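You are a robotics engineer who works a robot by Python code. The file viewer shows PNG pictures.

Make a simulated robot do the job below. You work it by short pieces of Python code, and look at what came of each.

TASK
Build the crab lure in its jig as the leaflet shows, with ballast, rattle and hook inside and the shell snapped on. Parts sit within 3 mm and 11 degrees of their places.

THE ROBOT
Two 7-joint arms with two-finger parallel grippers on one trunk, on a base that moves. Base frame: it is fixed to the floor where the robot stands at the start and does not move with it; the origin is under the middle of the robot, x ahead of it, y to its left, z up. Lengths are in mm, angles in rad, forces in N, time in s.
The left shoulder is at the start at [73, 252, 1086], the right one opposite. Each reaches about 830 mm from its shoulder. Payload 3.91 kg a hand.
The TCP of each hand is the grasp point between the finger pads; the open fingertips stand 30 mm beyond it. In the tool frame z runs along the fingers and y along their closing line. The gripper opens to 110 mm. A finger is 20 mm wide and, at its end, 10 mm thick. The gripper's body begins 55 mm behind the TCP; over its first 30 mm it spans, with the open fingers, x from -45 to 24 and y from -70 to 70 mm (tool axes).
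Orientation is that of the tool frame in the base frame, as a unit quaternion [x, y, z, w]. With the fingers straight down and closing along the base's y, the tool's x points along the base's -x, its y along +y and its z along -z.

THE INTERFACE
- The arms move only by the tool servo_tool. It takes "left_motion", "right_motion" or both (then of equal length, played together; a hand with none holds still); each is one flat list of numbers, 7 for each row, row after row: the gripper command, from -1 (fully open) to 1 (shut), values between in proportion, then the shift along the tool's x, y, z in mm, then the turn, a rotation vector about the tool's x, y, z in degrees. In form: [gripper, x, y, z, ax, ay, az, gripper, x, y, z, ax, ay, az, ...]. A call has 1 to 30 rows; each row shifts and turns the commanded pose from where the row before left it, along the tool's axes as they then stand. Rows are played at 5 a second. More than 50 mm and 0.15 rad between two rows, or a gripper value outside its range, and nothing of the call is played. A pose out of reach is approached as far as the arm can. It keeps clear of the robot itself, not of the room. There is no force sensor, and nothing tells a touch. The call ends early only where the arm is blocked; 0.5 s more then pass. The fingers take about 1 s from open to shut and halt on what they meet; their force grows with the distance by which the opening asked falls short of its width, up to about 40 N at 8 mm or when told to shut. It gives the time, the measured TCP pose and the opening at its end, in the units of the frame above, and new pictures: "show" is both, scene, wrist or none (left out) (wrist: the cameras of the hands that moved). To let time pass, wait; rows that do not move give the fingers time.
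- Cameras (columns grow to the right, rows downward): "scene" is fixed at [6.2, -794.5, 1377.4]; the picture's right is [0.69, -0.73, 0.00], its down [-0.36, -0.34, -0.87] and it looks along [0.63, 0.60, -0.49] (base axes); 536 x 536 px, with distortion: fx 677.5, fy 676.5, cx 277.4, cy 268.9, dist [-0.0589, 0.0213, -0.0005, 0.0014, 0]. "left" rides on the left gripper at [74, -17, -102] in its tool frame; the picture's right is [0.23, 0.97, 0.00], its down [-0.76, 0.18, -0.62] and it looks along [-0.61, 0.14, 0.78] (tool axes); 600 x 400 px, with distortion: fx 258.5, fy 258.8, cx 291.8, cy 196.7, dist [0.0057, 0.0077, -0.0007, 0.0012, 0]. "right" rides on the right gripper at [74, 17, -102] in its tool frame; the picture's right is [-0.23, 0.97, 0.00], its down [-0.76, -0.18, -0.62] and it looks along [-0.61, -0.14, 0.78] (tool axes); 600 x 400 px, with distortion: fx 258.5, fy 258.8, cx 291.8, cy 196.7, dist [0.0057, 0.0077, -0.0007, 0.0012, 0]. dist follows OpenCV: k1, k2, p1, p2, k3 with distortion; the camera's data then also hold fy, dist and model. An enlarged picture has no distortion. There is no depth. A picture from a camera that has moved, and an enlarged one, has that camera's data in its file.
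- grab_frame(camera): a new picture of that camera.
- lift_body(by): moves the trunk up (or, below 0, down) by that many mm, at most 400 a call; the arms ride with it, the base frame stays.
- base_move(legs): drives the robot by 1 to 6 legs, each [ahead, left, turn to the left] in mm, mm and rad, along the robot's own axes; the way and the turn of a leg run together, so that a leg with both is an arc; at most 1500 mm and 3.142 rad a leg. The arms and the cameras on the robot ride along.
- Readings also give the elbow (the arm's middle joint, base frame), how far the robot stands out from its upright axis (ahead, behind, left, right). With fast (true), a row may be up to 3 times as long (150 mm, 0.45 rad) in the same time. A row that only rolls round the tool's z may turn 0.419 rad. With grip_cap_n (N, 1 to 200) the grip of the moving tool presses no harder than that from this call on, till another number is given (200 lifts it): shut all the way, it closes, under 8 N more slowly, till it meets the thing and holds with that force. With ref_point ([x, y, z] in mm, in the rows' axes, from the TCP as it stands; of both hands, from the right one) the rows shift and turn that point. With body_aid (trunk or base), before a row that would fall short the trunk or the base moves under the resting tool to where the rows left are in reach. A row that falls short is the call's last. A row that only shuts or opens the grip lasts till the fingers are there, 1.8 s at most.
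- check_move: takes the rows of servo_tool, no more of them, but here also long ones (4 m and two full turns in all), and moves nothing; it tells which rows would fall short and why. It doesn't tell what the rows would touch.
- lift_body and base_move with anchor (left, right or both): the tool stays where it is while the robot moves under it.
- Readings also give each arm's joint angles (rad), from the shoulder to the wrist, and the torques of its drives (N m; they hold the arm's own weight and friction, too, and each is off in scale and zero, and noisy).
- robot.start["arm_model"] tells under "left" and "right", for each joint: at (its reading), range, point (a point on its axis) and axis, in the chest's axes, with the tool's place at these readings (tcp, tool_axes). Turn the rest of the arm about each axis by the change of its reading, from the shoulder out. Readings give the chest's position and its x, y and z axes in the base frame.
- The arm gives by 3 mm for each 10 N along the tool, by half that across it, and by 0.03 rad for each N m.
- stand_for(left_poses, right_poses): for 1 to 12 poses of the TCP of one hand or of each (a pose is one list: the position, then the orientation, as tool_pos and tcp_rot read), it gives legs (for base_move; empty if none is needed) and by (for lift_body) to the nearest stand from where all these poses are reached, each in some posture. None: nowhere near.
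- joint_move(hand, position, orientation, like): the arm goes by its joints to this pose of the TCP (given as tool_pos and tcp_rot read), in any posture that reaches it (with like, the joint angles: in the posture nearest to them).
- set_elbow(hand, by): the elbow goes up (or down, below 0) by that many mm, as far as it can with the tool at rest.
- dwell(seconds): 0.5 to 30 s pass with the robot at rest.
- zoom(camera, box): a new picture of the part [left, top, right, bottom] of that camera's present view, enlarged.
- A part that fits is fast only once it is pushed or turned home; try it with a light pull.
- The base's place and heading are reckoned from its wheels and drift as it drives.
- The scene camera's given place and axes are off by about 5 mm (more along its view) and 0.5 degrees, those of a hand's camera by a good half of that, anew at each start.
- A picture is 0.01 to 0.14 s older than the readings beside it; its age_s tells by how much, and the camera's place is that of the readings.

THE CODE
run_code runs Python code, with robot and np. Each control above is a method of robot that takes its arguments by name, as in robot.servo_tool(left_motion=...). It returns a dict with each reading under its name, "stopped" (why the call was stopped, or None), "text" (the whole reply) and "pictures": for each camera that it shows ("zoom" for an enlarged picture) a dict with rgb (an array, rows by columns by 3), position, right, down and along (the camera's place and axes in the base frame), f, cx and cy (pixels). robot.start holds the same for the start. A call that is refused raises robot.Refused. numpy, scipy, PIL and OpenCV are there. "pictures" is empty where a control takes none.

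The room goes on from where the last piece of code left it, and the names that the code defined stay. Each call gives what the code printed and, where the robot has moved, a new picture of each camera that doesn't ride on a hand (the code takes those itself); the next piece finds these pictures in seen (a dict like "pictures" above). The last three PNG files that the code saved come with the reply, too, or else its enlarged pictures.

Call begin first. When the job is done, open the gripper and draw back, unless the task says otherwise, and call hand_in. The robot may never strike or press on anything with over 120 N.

Request:
begin()

```text
The code runs in /workdir/runs/start0.
t: 0.0
left_tool_pos: [424.3, -81.9, 1114.0]
left_tcp_rot: [0.0, 1.0, 0.0, 0.0]
left_gripper_width: 110.2
left_joint angles: [2.37, -0.073, -1.197, 1.384, -1.361, 1.958, -1.592]
left_joint torques: [16.07, 2.93, 7.99, -1.53, -0.16, -0.22, -0.2]
left_elbow: [386.5, 201.1, 1183.1]
right_tool_pos: [321.5, -334.5, 1133.3]
right_tcp_rot: [-0.001, 1.0, -0.001, 0.0]
right_gripper_width: 110.2
right_joint angles: [0.593, 2.103, 0.524, 2.168, -0.806, 1.681, -2.368]
right_joint torques: [5.56, 9.42, 5.06, -5.09, 0.07, -0.04, 0.1]
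right_elbow: [88.2, -532.2, 1267.9]
trunk travel left (down, up): [-350.0, 164.0]
robot x, y, heading: [0.1, 0.4, -0.001]
stands out: [478.0, 306.0, 311.0, 612.0]
chest position: [55.2, -0.2, 1096.7]
chest axes: [[0.8595, 0.0, -0.5112], [0.0, 1.0, 0.0], [0.5112, 0.0, 0.8595]]
at 0 s; pictures: scene
```

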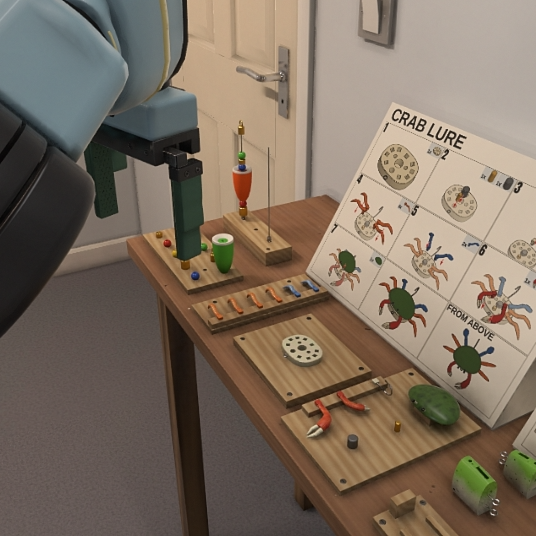

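```python
from PIL import Image
import cv2, json
def save(p,name):
    Image.fromarray(p['rgb']).save(name)
r=robot.zoom(camera='scene',box=[300,90,536,430]); save(r['pictures']['zoom'],'z1.png'); print(r['text'])
for c in ['left','right']:
    r=robot.grab_frame(camera=c); save(r['pictures'][c],c+'.png'); print({k:v for k,v in r['pictures'][c].items() if k!='rgb'})
print(robot.start['arm_model'])
```

```text
1.56 times; it has an f, cx and cy of its own
{'position': array([ 349.3,  -99.2, 1217. ]), 'right': array([-2.266e-01,  9.740e-01, -1.000e-04]), 'down': array([0.7615, 0.1772, 0.6235]), 'along': array([ 0.6073,  0.1412, -0.7819]), 'f': 258.5, 'cx': 291.8, 'cy': 196.7, 'fy': 258.8, 'dist': array([ 0.0057,  0.0077, -0.0007,  0.0012,  0.    ]), 'model': 'radial', 'age_s': 0.02}
{'position': array([ 247.8, -316.9, 1235.5]), 'right': array([ 0.2273,  0.9738, -0.0011]), 'down': array([ 0.7618, -0.177 ,  0.6232]), 'along': array([ 0.6066, -0.1426, -0.7821]), 'f': 258.5, 'cx': 291.8, 'cy': 196.7, 'fy': 258.8, 'dist': array([ 0.0057,  0.0077, -0.0007,  0.0012,  0.    ]), 'model': 'radial', 'age_s': 0.045}
{'left': {'at': [2.37051, -0.07383, -1.1966, 1.38474, -1.36101, 1.95791, -1.59174], 'range': [[-1.15192, 2.96706], [-0.40143, 2.56563], [-2.56563, 2.56563], [0.03491, 2.51327], [-2.86234, 2.86234], [-2.00713, 2.00713], [-3.00197, 3.00197]], 'point': [[20.0, 182.0, 0.0], [20.0, 252.0, 0.0], [89.4, 244.6, 71.4], [242.0, 199.6, 244.2], [246.9, 111.5, 297.0], [210.1, -81.9, 366.8], [238.2, -81.9, 319.6]], 'axis': [[0.0, -1.0, 0.0], [-0.7172, 0.0, 0.6969], [-0.695, 0.0738, -0.7152], [0.6487, -0.3646, -0.668], [0.1761, 0.9259, -0.3343], [0.8592, 0.0211, 0.5111], [-0.5112, -0.0001, 0.8594]], 'slides': [False, False, False, False, False, False, False], 'tcp': [307.2, -81.8, 203.5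], 'tool_axes': [[-0.8594, -0.0001, -0.5112], [-0.0001, 1.0, 0.0001], [0.5112, 0.0001, -0.8594]]}, 'right': {'at': [0.59289, 2.10295, 0.52273, 2.16822, -0.80634, 1.68145, -2.36841], 'range': [[-1.15192, 2.96706], [-0.40143, 2.56563], [-2.56563, 2.56563], [0.03491, 2.51327], [-2.86234, 2.86234], [-2.00713, 2.00713], [-3.00197, 3.00197]], 'point': [[20.0, -182.0, 0.0], [20.0, -252.0, 0.0], [-8.3, -338.0, 42.0], [-60.0, -531.2, 165.3], [-4.4, -480.1, 235.0], [111.5, -335.0, 330.8], [139.6, -335.0, 283.5]], 'axis': [[0.0, -1.0, 0.0], [-0.8293, 0.0, -0.5587], [-0.2835, -0.8618, 0.4208], [-0.8313, 0.4396, 0.3402], [0.5548, 0.6942, 0.4586], [-0.6003, 0.7157, -0.357], [0.5112, 0.0001, -0.8594]], 'slides': [False, False, False, False, False, False, False], 'tcp': [208.6, -335.0, 167.5], 'tool_axes': [[-0.8594, 0.0, -0.5112], [0.0, 1.0, 0.0001], [0.5112, 0.0001, -0.8594]]}}
at 0 s; pictures: z1.png, left.png, right.png
```

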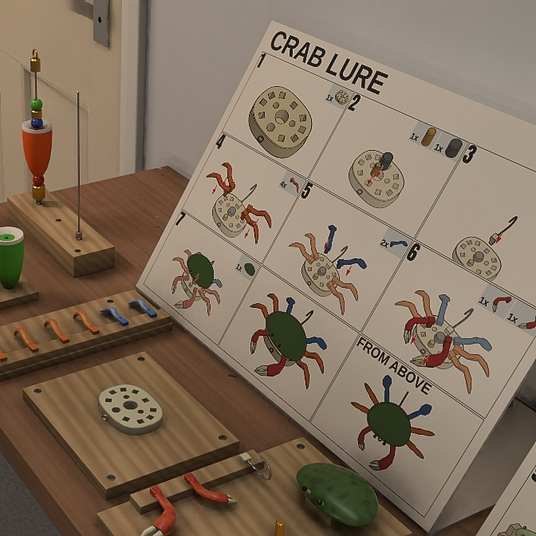

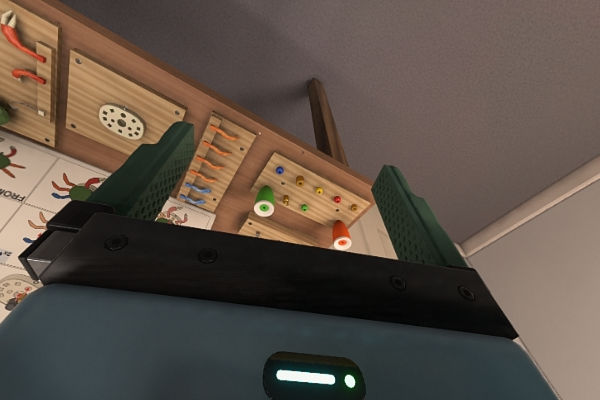

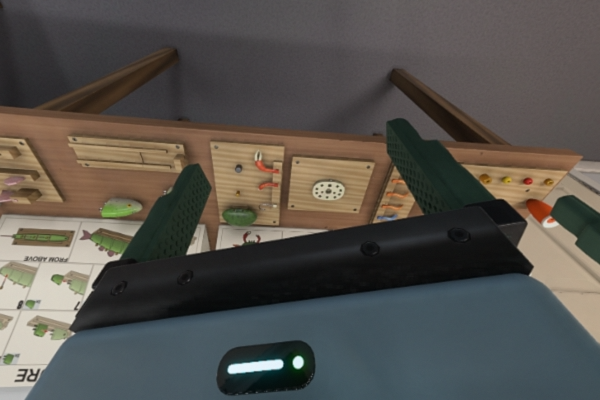

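```python
def zoom(cam,box,name):
    r=robot.zoom(camera=cam,box=box); p=r['pictures']['zoom']; save(p,name); return p
zoom('scene',[355,115,455,215],'z1.png')
zoom('scene',[430,140,536,246],'z2.png')
zoom('scene',[330,180,430,280],'z3.png')
```

```text
at 0 s; pictures: z1.png, z2.png, z3.png
```

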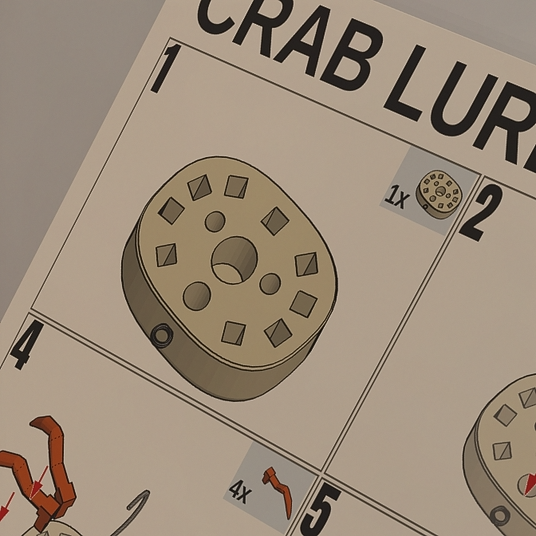

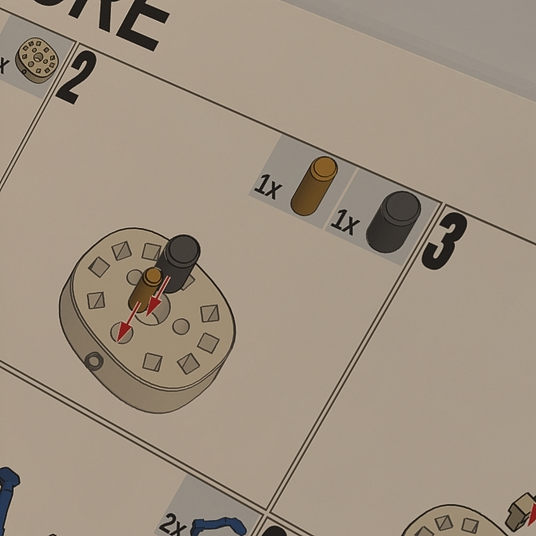

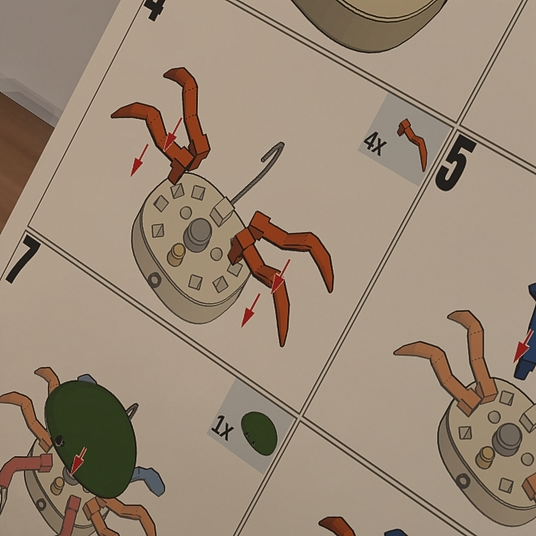

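```python
zoom('scene',[385,205,485,305],'z1.png')
zoom('scene',[446,245,536,345],'z2.png')
zoom('scene',[420,300,520,400],'z3.png')
```

```text
at 0 s; pictures: z1.png, z2.png, z3.png
```

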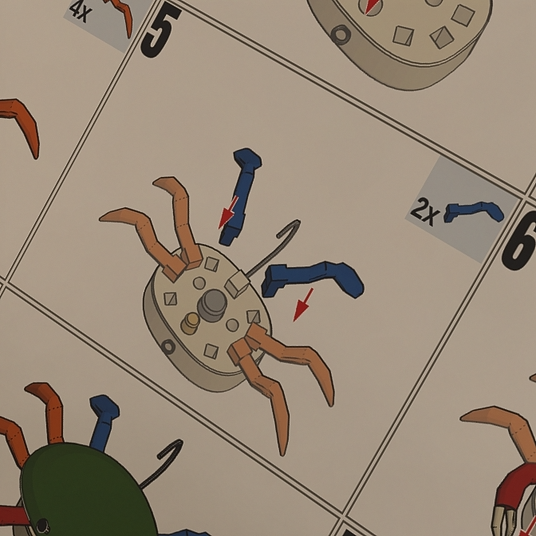

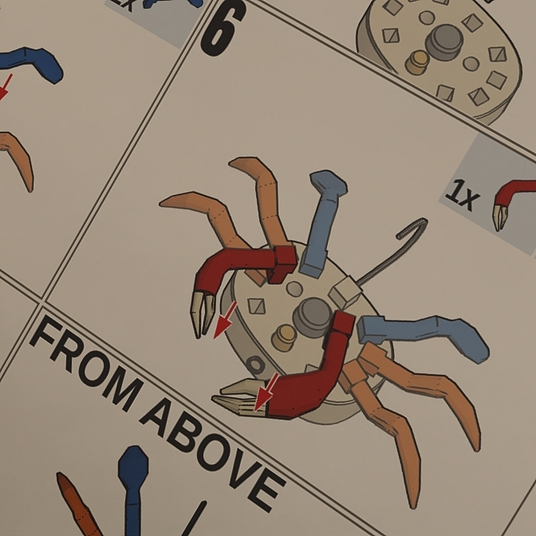

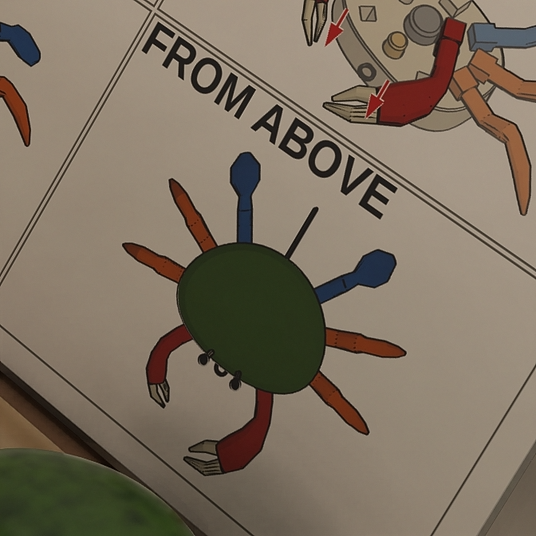

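```python
zoom('scene',[315,230,435,350],'z1.png')
zoom('scene',[260,305,350,395],'z2.png')
zoom('scene',[295,350,475,480],'z3.png')
```

```text
at 0 s; pictures: z1.png, z2.png, z3.png
```

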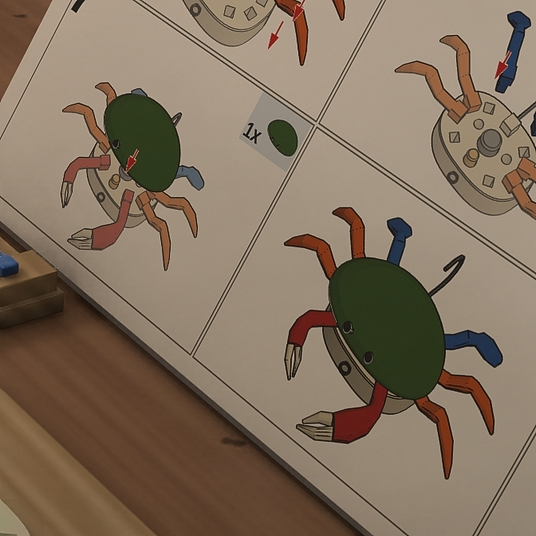

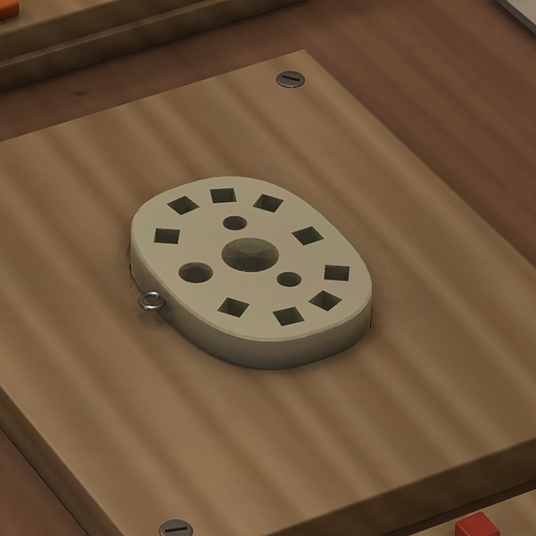

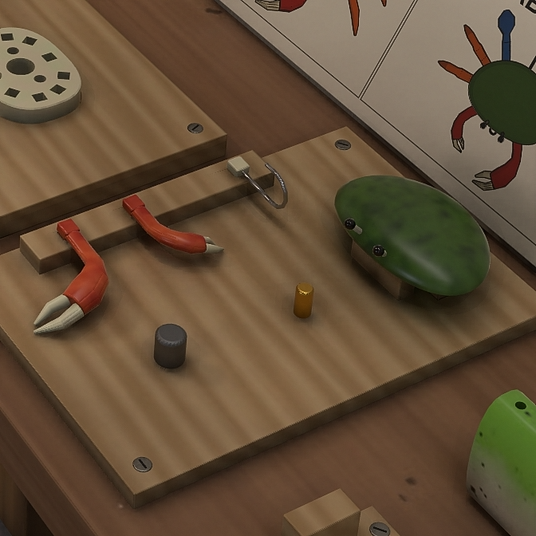

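```python
zoom('scene',[185,235,335,365],'z1.png')
zoom('scene',[300,365,390,455],'z2.png')
zoom('scene',[372,360,462,450],'z3.png')
```

```text
at 0 s; pictures: z1.png, z2.png, z3.png
```

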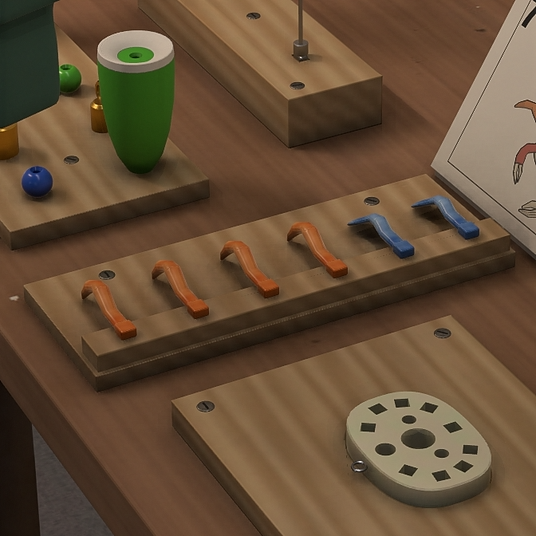

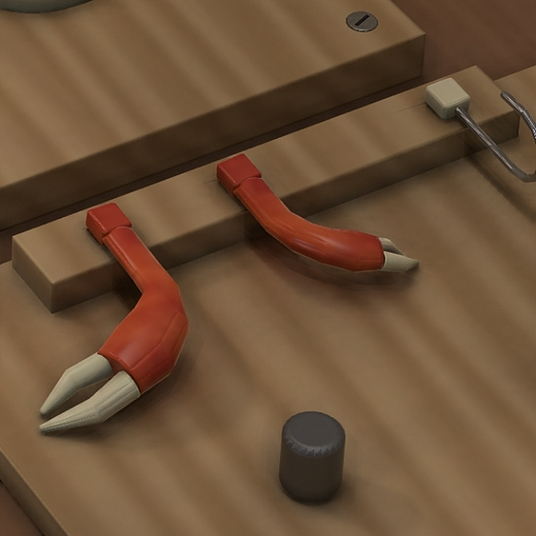

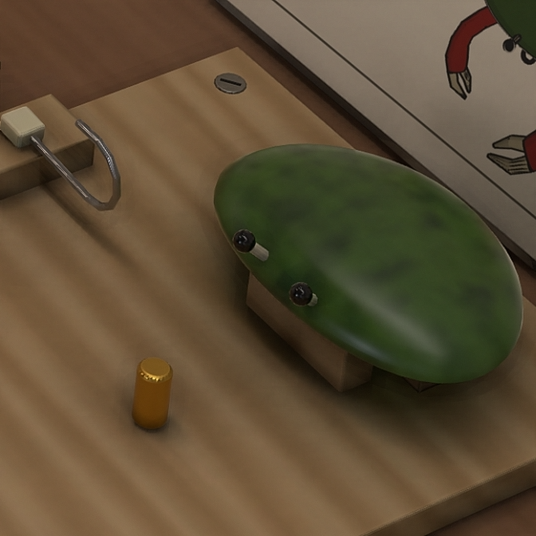

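```python
from scipy.spatial.transform import Rotation as Rot
from scipy.optimize import least_squares
np.set_printoptions(precision=2,suppress=True,linewidth=150)
def camR(p):
    R=np.array([p['right'],p['down'],p['along']],float)
    u,s,vt=np.linalg.svd(R); return u@vt
def K(p): return np.array([[p['f'],0,p['cx']],[0,p.get('fy',p['f']),p['cy']],[0,0,1.]])
def dist(p):
    d=p.get('dist',None)
    return np.zeros(5) if d is None else np.array(d,float)
def ray(p,uv):
    n=cv2.undistortPoints(np.array([[uv]],float),K(p),dist(p))[0,0]
    d=camR(p).T@np.array([n[0],n[1],1]); return np.array(p['position'],float),d/np.linalg.norm(d)
def proj(p,X):
    X=np.atleast_2d(np.array(X,float)); Xc=(X-np.array(p['position']))@camR(p).T
    return cv2.projectPoints(Xc,np.zeros(3),np.zeros(3),K(p),dist(p))[0][:,0]
def onz(p,uv,z):
    o,d=ray(p,uv); return o+d*(z-o[2])/d[2]
def tri(obs):
    A=np.zeros((3,3));b=np.zeros(3)
    rs=[ray(p,uv) for p,uv in obs]
    for o,d in rs:
        M=np.eye(3)-np.outer(d,d);A+=M;b+=M@o
    X=np.linalg.solve(A,b)
    return X,[np.linalg.norm(np.cross(X-o,d)) for o,d in rs]
S0=robot.grab_frame(camera='scene')['pictures']['scene']
L0=robot.grab_frame(camera='left')['pictures']['left']
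R0=robot.grab_frame(camera='right')['pictures']['right']
print({k:v for k,v in S0.items() if k!='rgb'})
print(tri([(S0,(302,348)),(R0,(329,190)),(L0,(121,121))]))
print('ballast',tri([(S0,(352.5,438)),(R0,(238,169))]))
zb=zoom('right',[195,120,415,250],'z1.png')
print({k:v for k,v in zb.items() if k!='rgb'},zb['rgb'].shape)
zoom('left',[60,60,260,220],'z2.png')
print(robot.start.keys())
```

```text
{'position': array([   6.2, -794.5, 1377.4]), 'right': array([ 0.69, -0.73,  0.  ]), 'down': array([-0.36, -0.34, -0.87]), 'along': array([ 0.63,  0.6 , -0.49]), 'f': 677.5, 'cx': 277.4, 'cy': 268.9, 'fy': 676.5, 'dist': array([-0.06,  0.02, -0.  ,  0.  ,  0.  ]), 'model': 'radial', 'age_s': 0.035}
(array([ 558.23, -315.68,  839.59]), [np.float64(1.9417602171479837), np.float64(2.4989592601714645), np.float64(0.6636658463792227)])
ballast (array([ 471.04, -469.15,  840.52]), [np.float64(0.7423697268695284), np.float64(0.742369726869566)])
{'position': array([ 247.8, -316.9, 1235.5]), 'right': array([ 0.23,  0.97, -0.  ]), 'down': array([ 0.76, -0.18,  0.62]), 'along': array([ 0.61, -0.14, -0.78]), 'f': 706.4, 'cx': 264.5, 'cy': 229.5, 'age_s': 0.045} (396, 600, 3)
dict_keys(['stopped', 'text', 't', 'left_tool_pos', 'left_tcp_rot', 'left_gripper_width', 'left_joint angles', 'left_joint torques', 'left_elbow', 'right_tool_pos', 'right_tcp_rot', 'right_gripper_width', 'right_joint angles', 'right_joint torques', 'right_elbow', 'trunk travel left (down, up)', 'robot x, y, heading', 'stands out', 'chest position', 'chest axes', 'pictures', 'arm_model'])
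at 0 s; pictures: z1.png, z2.png
```

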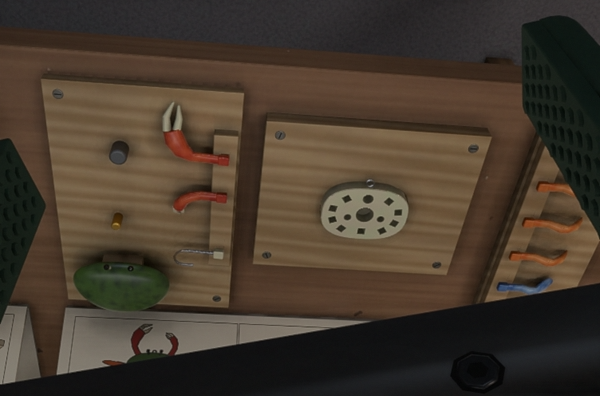

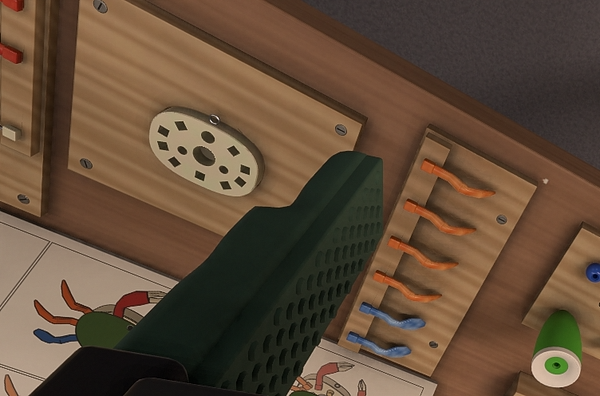

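```python
for n,uv,z in [('leaflet bottom-left',(307,272),812),('leaflet bottom-right',(489,428),812),('leg1',(219,320),835),('leg6',(318,291),835),('shell',(434,403),855),('rattle',(397,422),842),('hook',(377,380),838),('claw big',(318,402),838),('claw small',(340,394),838),('jig c1',(234,338),828),('jig c2',(311,314),828),('jig c3',(371,371),828),('jig c4',(288,401),828),('green cup',(222,270),825),('table corner',(128,237),810),('wire',(269,238),840)]:
    print(n,onz(S0,uv,z))
r=robot.start
for k in r:
    if k not in('pictures','arm_model','text'): print(k,r[k])
import inspect
print([m for m in dir(robot) if not m.startswith('_')])
```

```text
leaflet bottom-left [ 755.58 -153.55  812.  ]
leaflet bottom-right [ 622.16 -561.36  812.  ]
leg1 [ 534.45 -179.36  835.  ]
leg6 [ 692.61 -230.53  835.  ]
shell [ 569.69 -511.47  855.  ]
rattle [ 526.24 -491.19  842.  ]
hook [ 576.61 -426.38  838.  ]
claw big [ 494.2  -399.62  838.  ]
claw small [ 523.81 -409.54  838.  ]
jig c1 [ 525.35 -219.88  828.  ]
jig c2 [ 644.99 -257.9   828.  ]
jig c3 [ 596.84 -402.88  828.  ]
jig c4 [ 479.43 -364.41  828.  ]
green cup [647.1  -62.25 825.  ]
table corner [628.15 176.11 810.  ]
wire [762.72 -58.27 840.  ]
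stopped None
t 0.0
left_tool_pos [424.3, -81.9, 1114.0]
left_tcp_rot [0.0, 1.0, 0.0, 0.0]
left_gripper_width 110.2
left_joint angles [2.37, -0.073, -1.197, 1.384, -1.361, 1.958, -1.592]
left_joint torques [16.07, 2.93, 7.99, -1.53, -0.16, -0.22, -0.2]
left_elbow [386.5, 201.1, 1183.1]
right_tool_pos [321.5, -334.5, 1133.3]
right_tcp_rot [-0.001, 1.0, -0.001, 0.0]
right_gripper_width 110.2
right_joint angles [0.593, 2.103, 0.524, 2.168, -0.806, 1.681, -2.368]
right_joint torques [5.56, 9.42, 5.06, -5.09, 0.07, -0.04, 0.1]
right_elbow [88.2, -532.2, 1267.9]
trunk travel left (down, up) [-350.0, 164.0]
robot x, y, heading [0.1, 0.4, -0.001]
stands out [478.0, 306.0, 311.0, 612.0]
chest position [55.2, -0.2, 1096.7]
chest axes [[0.8595, 0.0, -0.5112], [0.0, 1.0, 0.0], [0.5112, 0.0, 0.8595]]
['Refused', 'start']
at 0 s; pictures: none, as the robot has not moved
```

```python
RD=np.diag([-1.,1,-1])
def Rz(d): return Rot.from_euler('z',d,degrees=True).as_matrix()
def Ry_(psi): return Rz(psi)@RD
last=dict(robot.start)
def upd(r):
    for k in r:
        if k not in('pictures',): last[k]=r[k]
    return r
def pose(h='right'):
    return np.array(last[h+'_tool_pos'],float),Rot.from_quat(last[h+'_tcp_rot']).as_matrix()
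def yaw_of(R): return np.degrees(np.arctan2(-R[1,0],-R[0,0]))
def gw(w): return float(np.clip(1-2*w/110.,-1,1))
G={'left':-1.,'right':-1.}
def mkrows(p0,R0,p1,R1,g,mm=35,deg=7.5,nmin=1):
    rv=Rot.from_matrix(R0.T@R1).as_rotvec()
    n=int(max(nmin,np.ceil(np.linalg.norm(p1-p0)/mm),np.ceil(np.degrees(np.linalg.norm(rv))/deg)))
    rows=[];R=R0.copy()
    for i in range(n):
        d=R.T@((p1-p0)/n); rows.append([g,*d,*np.degrees(rv/n)]); R=R@Rot.from_rotvec(rv/n).as_matrix()
    return rows
def flat(rows): return [float(x) for r in rows for x in r]
def status(h='right'):
    p,R=pose(h); tilt=np.degrees(np.arccos(min(1,-R[2,2])))
    print(h,'t',last['t'],'pos',p,'yaw %.2f tilt %.2f'%(yaw_of(R),tilt),'w',last[h+'_gripper_width'],'q',last[h+'_joint angles'],'stop',last['stopped'])
def servo(h,rows,**kw):
    r=None
    for i in range(0,len(rows),30):
        r=upd(robot.servo_tool(**{h+'_motion':flat(rows[i:i+30])},**kw))
        if r['stopped']: print('STOPPED',r['stopped']); break
    return r
def goto(p,R=None,h='right',w=None,mm=35,deg=7.5,quiet=False,**kw):
    p0,R0=pose(h)
    if R is None: R=R0
    elif np.isscalar(R): R=Ry_(R)
    if w is not None: G[h]=gw(w)
    r=servo(h,mkrows(p0,R0,np.array(p,float),R,G[h],mm,deg),**kw)
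    if not quiet: status(h)
    return r
def check(path,h='right'):
    p0,R0=pose(h); rows=[]
    for p,R in path:
        if np.isscalar(R): R=Ry_(R)
        rows+=mkrows(p0,R0,np.array(p,float),R,G[h],1000,60); p0,R0=np.array(p,float),R
    return robot.check_move(**{h+'_motion':flat(rows)})['text']
print(check([((380,180,1114),0)],'left'))
print(check([((540,-310,960),-18)]))
r=goto((380,180,1114),0,'left'); print(r['text'])
```

```text
every row is in reach
every row is in reach
left t 2.1 pos [ 379.5  178.1 1114.4] yaw 0.00 tilt 0.16 w 110.2 q [2.548, 0.763, -1.36, 2.051, -1.03, 1.854, -1.738] stop None
t: 2.1
left_tool_pos: [379.5, 178.1, 1114.4]
left_tcp_rot: [0.0, 1.0, -0.001, 0.001]
left_gripper_width: 110.2
left_joint angles: [2.548, 0.763, -1.36, 2.051, -1.03, 1.854, -1.738]
left_joint torques: [13.4, -1.53, 6.89, -3.92, -0.09, -0.14, -0.15]
left_elbow: [309.2, 461.8, 1202.3]
right_tool_pos: [321.5, -334.5, 1133.3]
right_tcp_rot: [-0.001, 1.0, -0.001, 0.0]
right_gripper_width: 110.2
right_joint angles: [0.592, 2.103, 0.522, 2.169, -0.806, 1.681, -2.368]
right_joint torques: [5.49, 9.87, 5.23, -5.16, 0.08, 0.0, 0.13]
right_elbow: [88.2, -532.2, 1267.9]
left joints allow a turn about the tool's z of: [1.222, -4.887]
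trunk travel left (down, up): [-350.0, 164.0]
robot x, y, heading: [0.1, 0.4, -0.001]
stands out: [425.0, 306.0, 530.0, 612.0]
chest position: [55.2, -0.2, 1097.0]
chest axes: [[0.8596, -0.0001, -0.5109], [0.0001, 1.0, 0.0], [0.5109, 0.0, 0.8596]]
at 2 s; pictures: scene
```

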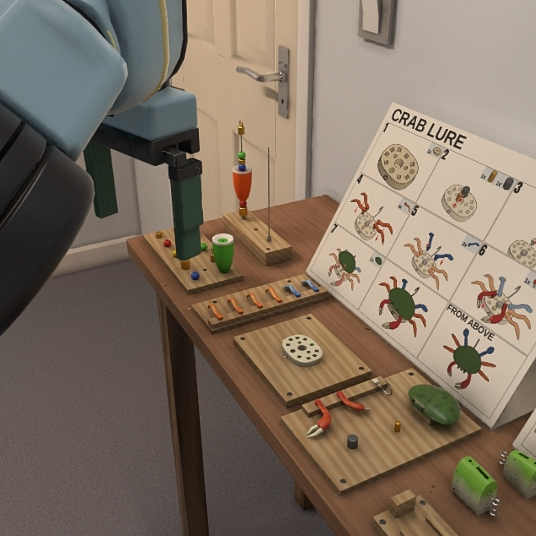

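```python
r=goto((550,-313,980),-18)
print(r['text'])
def grab(c='right'):
    r=upd(robot.grab_frame(camera=c)); p=r['pictures'][c]; 
    if c!='scene': p['tool']=pose(c)
    return p
p=grab(); save(p,'z1.png'); print({k:v for k,v in p.items() if k!='rgb'})
```

```text
right t 4.3 pos [ 548.6 -311.4  980.3] yaw -17.95 tilt 0.23 w 110.2 q [-0.297, 2.429, 0.714, 1.618, -1.026, 1.269, -2.244] stop None
t: 4.3
left_tool_pos: [379.7, 177.2, 1115.1]
left_tcp_rot: [0.0, 1.0, 0.0, 0.0]
left_gripper_width: 110.2
left_joint angles: [2.55, 0.757, -1.36, 2.049, -1.028, 1.855, -1.737]
left_joint torques: [12.37, -0.84, 7.15, -3.62, -0.2, -0.26, -0.19]
left_elbow: [304.7, 459.6, 1202.3]
right_tool_pos: [548.6, -311.4, 980.3]
right_tcp_rot: [0.156, 0.988, 0.0, 0.002]
right_gripper_width: 110.2
right_joint angles: [-0.297, 2.429, 0.714, 1.618, -1.026, 1.269, -2.244]
right_joint torques: [15.96, 4.09, 6.11, -3.79, -0.01, -0.13, 0.14]
right_elbow: [282.5, -455.9, 1247.6]
right joints allow a turn about the tool's z of: [5.236, -0.873]
trunk travel left (down, up): [-350.0, 164.0]
robot x, y, heading: [0.0, 0.4, -0.001]
stands out: [599.0, 306.0, 529.0, 536.0]
chest position: [54.9, -0.3, 1096.4]
chest axes: [[0.8595, 0.0, -0.5112], [0.0, 1.0, 0.0001], [0.5112, -0.0001, 0.8595]]
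{'position': array([ 482.4, -273.5, 1082.6]), 'right': array([0.52, 0.86, 0.  ]), 'down': array([ 0.67, -0.41,  0.62]), 'along': array([ 0.54, -0.32, -0.78]), 'f': 258.5, 'cx': 291.8, 'cy': 196.7, 'fy': 258.8, 'dist': array([ 0.01,  0.01, -0.  ,  0.  ,  0.  ]), 'model': 'radial', 'age_s': 0.042, 'tool': (array([ 548.6, -311.4,  980.3]), array([[-0.95,  0.31,  0.  ],
       [ 0.31,  0.95, -0.  ],
       [-0.  ,  0.  , -1.  ]]))}
at 4 s; pictures: scene, z1.png
```

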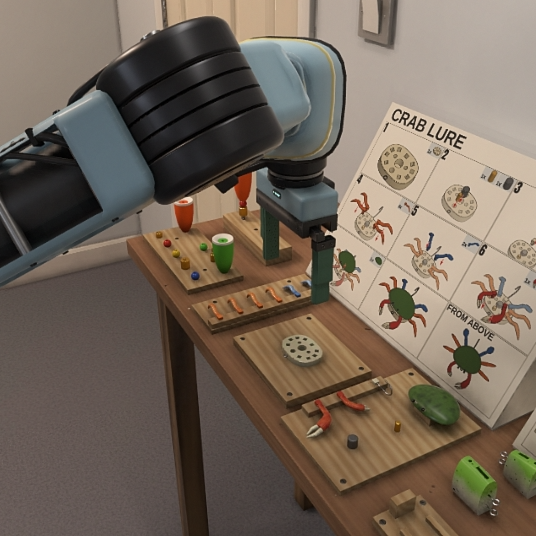

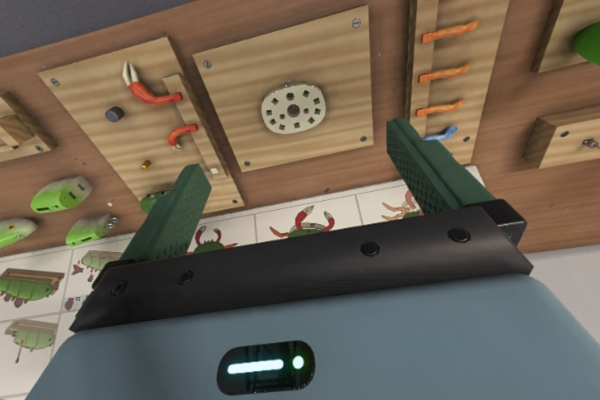

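```python
def zat(X,cam='right',half=50,name=None,base=None):
    # zoom about the projection of world point X
    b=base or camnow(cam)
    u,v=proj(b,X)[0]; W,H=(536,536) if cam=='scene' else (600,400)
    hw=half; hh=half*H/W
    u=np.clip(u,hw,W-hw); v=np.clip(v,hh,H-hh)
    r=robot.zoom(camera=cam,box=[int(round(u-hw)),int(round(v-hh)),int(round(u-hw))+int(2*hw),int(round(v-hh))+int(2*hh)])
    p=r['pictures']['zoom']; p['cam']=cam
    if cam!='scene': p['tool']=pose(cam)
    if name: save(p,name)
    return p
def camnow(cam):
    if cam=='scene': return S0
    p0=R0 if cam=='right' else L0
    t0=np.array(robot.start[cam+'_tool_pos']);Q0=Rot.from_quat(robot.start[cam+'_tcp_rot']).as_matrix()
    t,Q=pose(cam); D=Q@Q0.T
    q=dict(p0); q['position']=t+D@(p0['position']-t0)
    for k in('right','down','along'): q[k]=D@p0[k]
    return q
B=np.array([558.2,-315.7,839.6])
V=[]
V.append(zat(B,half=51,name='z1.png'))
goto((556,-315,910),-18)
V.append(zat(B,half=60,name='z2.png'))
print({k:v for k,v in V[-1].items() if k!='rgb'})
save(grab(),'z3.png')
```

```text
right t 5.3 pos [ 555.8 -316.7  910.1] yaw -18.06 tilt 0.23 w 110.2 q [-0.471, 2.403, 0.757, 1.607, -1.145, 1.18, -2.211] stop None
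{'position': array([ 490.8, -277.1, 1013.8]), 'right': array([ 0.52,  0.86, -0.  ]), 'down': array([ 0.67, -0.4 ,  0.62]), 'along': array([ 0.53, -0.32, -0.78]), 'f': 1282.4, 'cx': 284.2, 'cy': 527.5, 'age_s': 0.047, 'cam': 'right', 'tool': (array([ 555.8, -316.7,  910.1]), array([[-0.95,  0.31, -0.  ],
       [ 0.31,  0.95, -0.  ],
       [-0.  , -0.  , -1.  ]]))}
at 5 s; pictures: scene, z1.png, z2.png, z3.png
```

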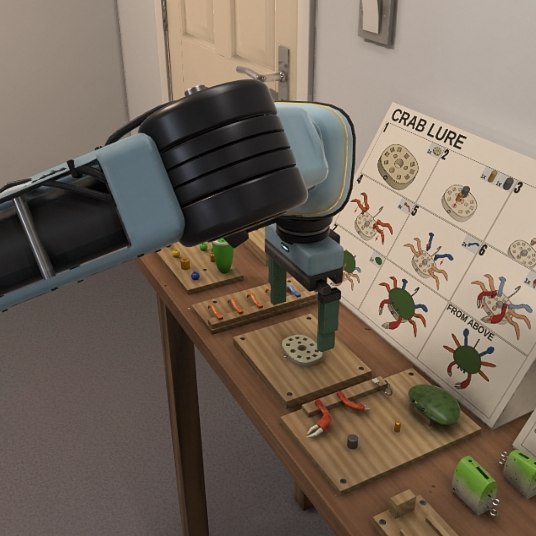

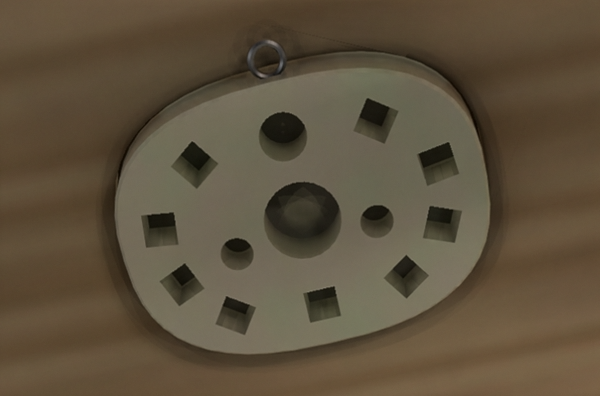

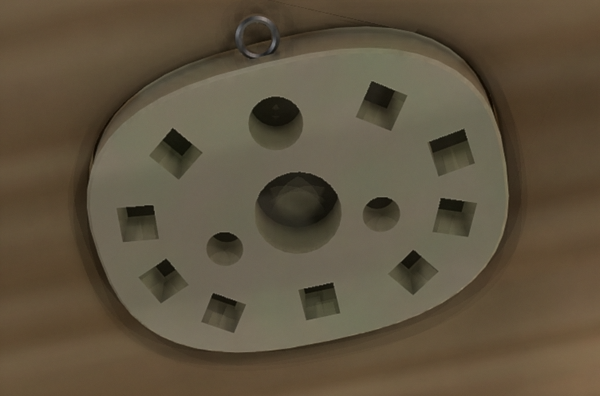

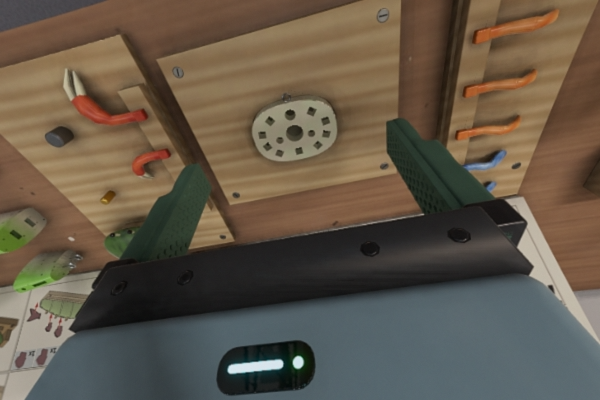

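```python
np.set_printoptions(precision=3,suppress=True,linewidth=150)
def rel(p):
    t,Q=p['tool']; return Q.T@(p['position']-t), (camR(p)@Q)
for v in V: print(rel(v)[0])
r=robot.grab_frame(camera='right'); print(r.keys(), r['text']); print(r['pictures']['right']['position'])
for i in range(2):
    r=upd(robot.dwell(seconds=0.5)); status(); p=grab(); print(p['position'],rel(p)[0],rel(p)[1].ravel())
```

```text
[  74.252   15.723 -102.584]
[  74.009   17.091 -103.815]
dict_keys(['stopped', 'text', 'taken', 'pictures']) taken
[ 490.8 -277.1 1013.8]
right t 5.8 pos [ 555.4 -316.6  910.5] yaw -18.06 tilt 0.11 w 110.2 q [-0.469, 2.403, 0.756, 1.609, -1.147, 1.18, -2.211] stop None
[ 490.3 -277.  1014.2] [  74.373   17.437 -103.559] [-0.227  0.974  0.001 -0.76  -0.177 -0.625 -0.609 -0.143  0.78 ]
right t 6.3 pos [ 555.1 -317.5  911.6] yaw -18.06 tilt 0.11 w 110.2 q [-0.469, 2.403, 0.756, 1.609, -1.147, 1.18, -2.211] stop None
[ 490.8 -277.2 1013.6] [  73.826   18.351 -101.86 ] [-0.226  0.974 -0.    -0.76  -0.177 -0.625 -0.609 -0.141  0.78 ]
at 6 s; pictures: scene
```

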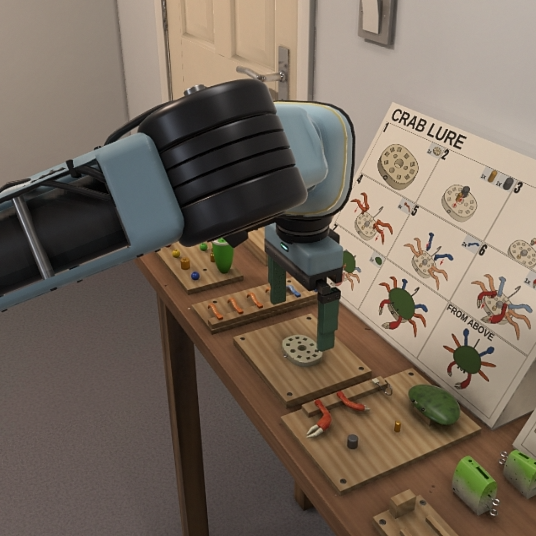

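```python
UH=np.array([np.cos(np.radians(-18)),np.sin(np.radians(-18)),0]);VH=np.array([-UH[1],UH[0],0]);ZH=np.array([0,0,1.])
def uvz(X): return np.array([X@UH,X@VH,X[2]])
def W(u,v,z): return u*UH+v*VH+z*ZH
o,d=ray(S0,(393,102)); s=(87.5-o@VH)/(d@VH); print('leaflet top',uvz(o+s*d))
print(uvz(B))
cur_yaw=-18
for yw in [25,-18,-63,-108,-153,-198,-243,-288]:
    pass
print(check([((556,-315,910),y) for y in [-63,-108,-153,-198,-243,-288]]))
V=[V[0],V[1]]
for yw in [-63,-108]:
    goto((556,-315,905),yw)
    V.append(zat(B,half=66,name='z%d.png'%len(V)))
```

```text
leaflet top [ 917.463   87.5   1080.566]
[ 628.436 -127.755  839.6  ]
every row is in reach
right t 7.9 pos [ 558.5 -316.2  902.8] yaw -63.09 tilt 0.23 w 110.2 q [-0.473, 2.426, 0.721, 1.599, -1.124, 1.143, -1.436] stop None
right t 9.4 pos [ 554.4 -315.3  905. ] yaw -108.07 tilt 0.16 w 110.2 q [-0.482, 2.403, 0.759, 1.613, -1.15, 1.168, -0.635] stop None
at 9 s; pictures: scene, z2.png, z3.png
```

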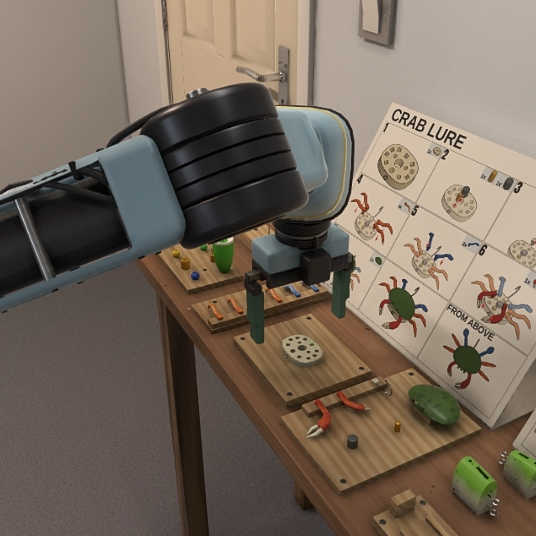

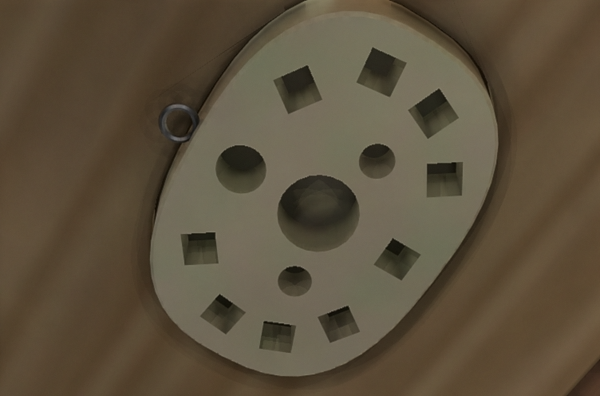

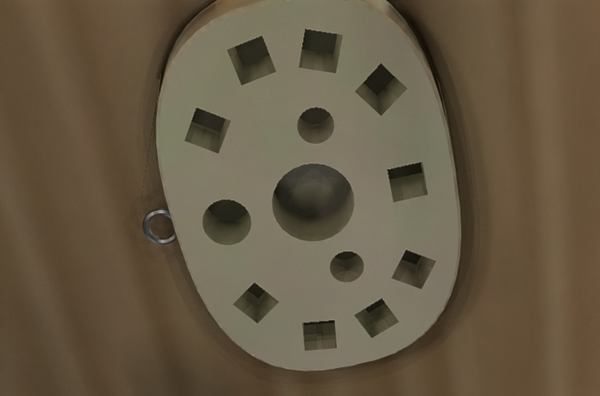

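```python
for i,yw in enumerate([-153,-198,-243,-288]):
    goto((556,-315,905),yw)
    V.append(zat(B,half=72,name='z%d.png'%i))
```

```text
right t 11.1 pos [ 557.9 -313.7  904.8] yaw -152.82 tilt 0.36 w 110.2 q [-0.464, 2.428, 0.726, 1.611, -1.133, 1.148, 0.147] stop None
right t 12.9 pos [ 553.4 -314.7  905.5] yaw 161.70 tilt 0.11 w 110.2 q [-0.49, 2.396, 0.775, 1.616, -1.164, 1.18, 0.946] stop None
right t 14.5 pos [ 557.9 -314.3  905.5] yaw 116.82 tilt 0.11 w 110.2 q [-0.469, 2.421, 0.737, 1.604, -1.133, 1.155, 1.714] stop None
right t 16.1 pos [ 556.  -314.5  904. ] yaw 72.18 tilt 0.11 w 110.2 q [-0.454, 2.426, 0.705, 1.616, -1.121, 1.133, 2.489] stop None
at 16 s; pictures: scene, z1.png, z2.png, z3.png
```

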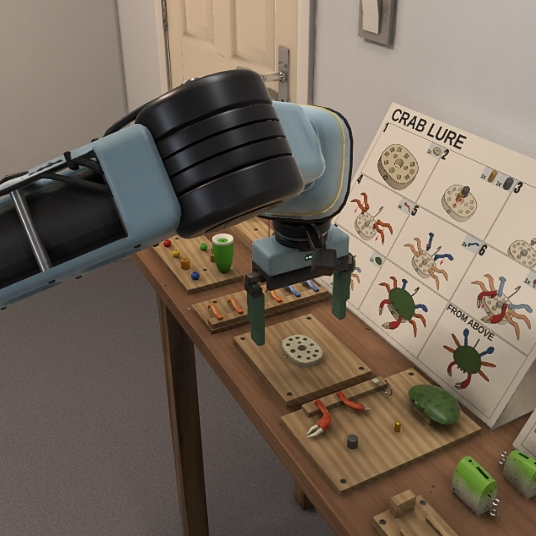

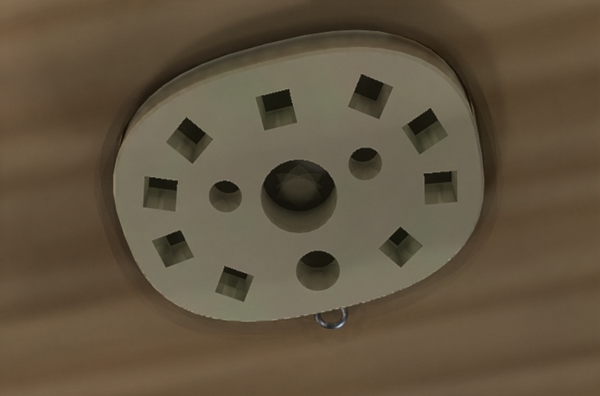

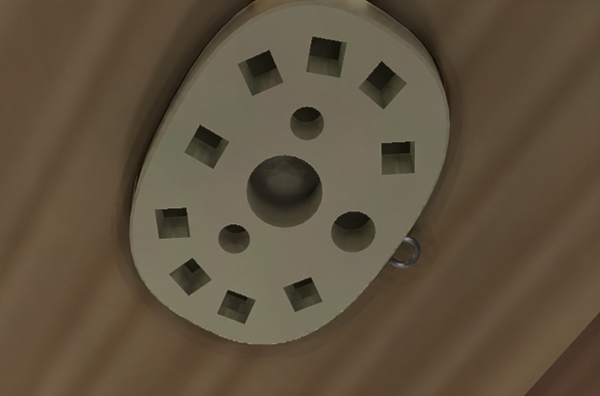

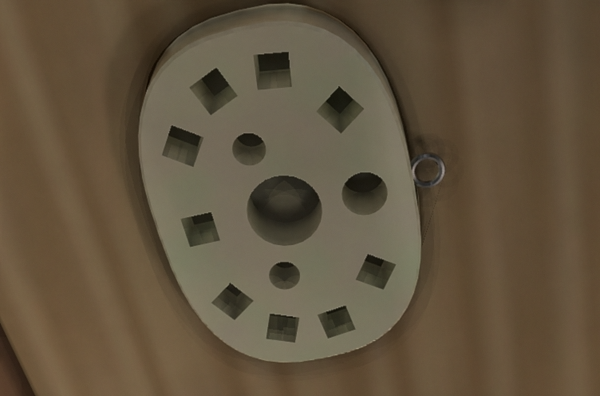

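```python
def rect(p,C,half=45,s=10,ax=None,ay=None,hy=None,grid=10):
    # picture: up=+u, right=-v (as seen from above, from the robot)
    ax=-VH if ax is None else ax; ay=-UH if ay is None else ay
    hy=hy or half
    nx=int(2*half*s); ny=int(2*hy*s); gx,gy=np.meshgrid((np.arange(nx)-nx/2)/s,(np.arange(ny)-ny/2)/s)
    X=C+gx[...,None]*ax+gy[...,None]*ay
    Xc=(X-np.array(p['position']))@camR(p).T
    x=Xc[...,0]/Xc[...,2];y=Xc[...,1]/Xc[...,2]
    k=dist(p); r2=x*x+y*y; f=1+k[0]*r2+k[1]*r2*r2
    xd=x*f+2*k[2]*x*y+k[3]*(r2+2*x*x); yd=y*f+k[2]*(r2+2*y*y)+2*k[3]*x*y
    Km=K(p)
    im=cv2.remap(p['rgb'],(Km[0,0]*xd+Km[0,2]).astype('f4'),(Km[1,1]*yd+Km[1,2]).astype('f4'),cv2.INTER_CUBIC)
    return im
def bright(im,g=1.6): return np.clip(im.astype(float)*g,0,255).astype('u1')
def sv(im,name): Image.fromarray(im).save(name)
sv(bright(rect(V[1],B)),'z1.png'); sv(bright(rect(V[5],B)),'z2.png')
```

```text
at 16 s; pictures: z1.png, z2.png
```

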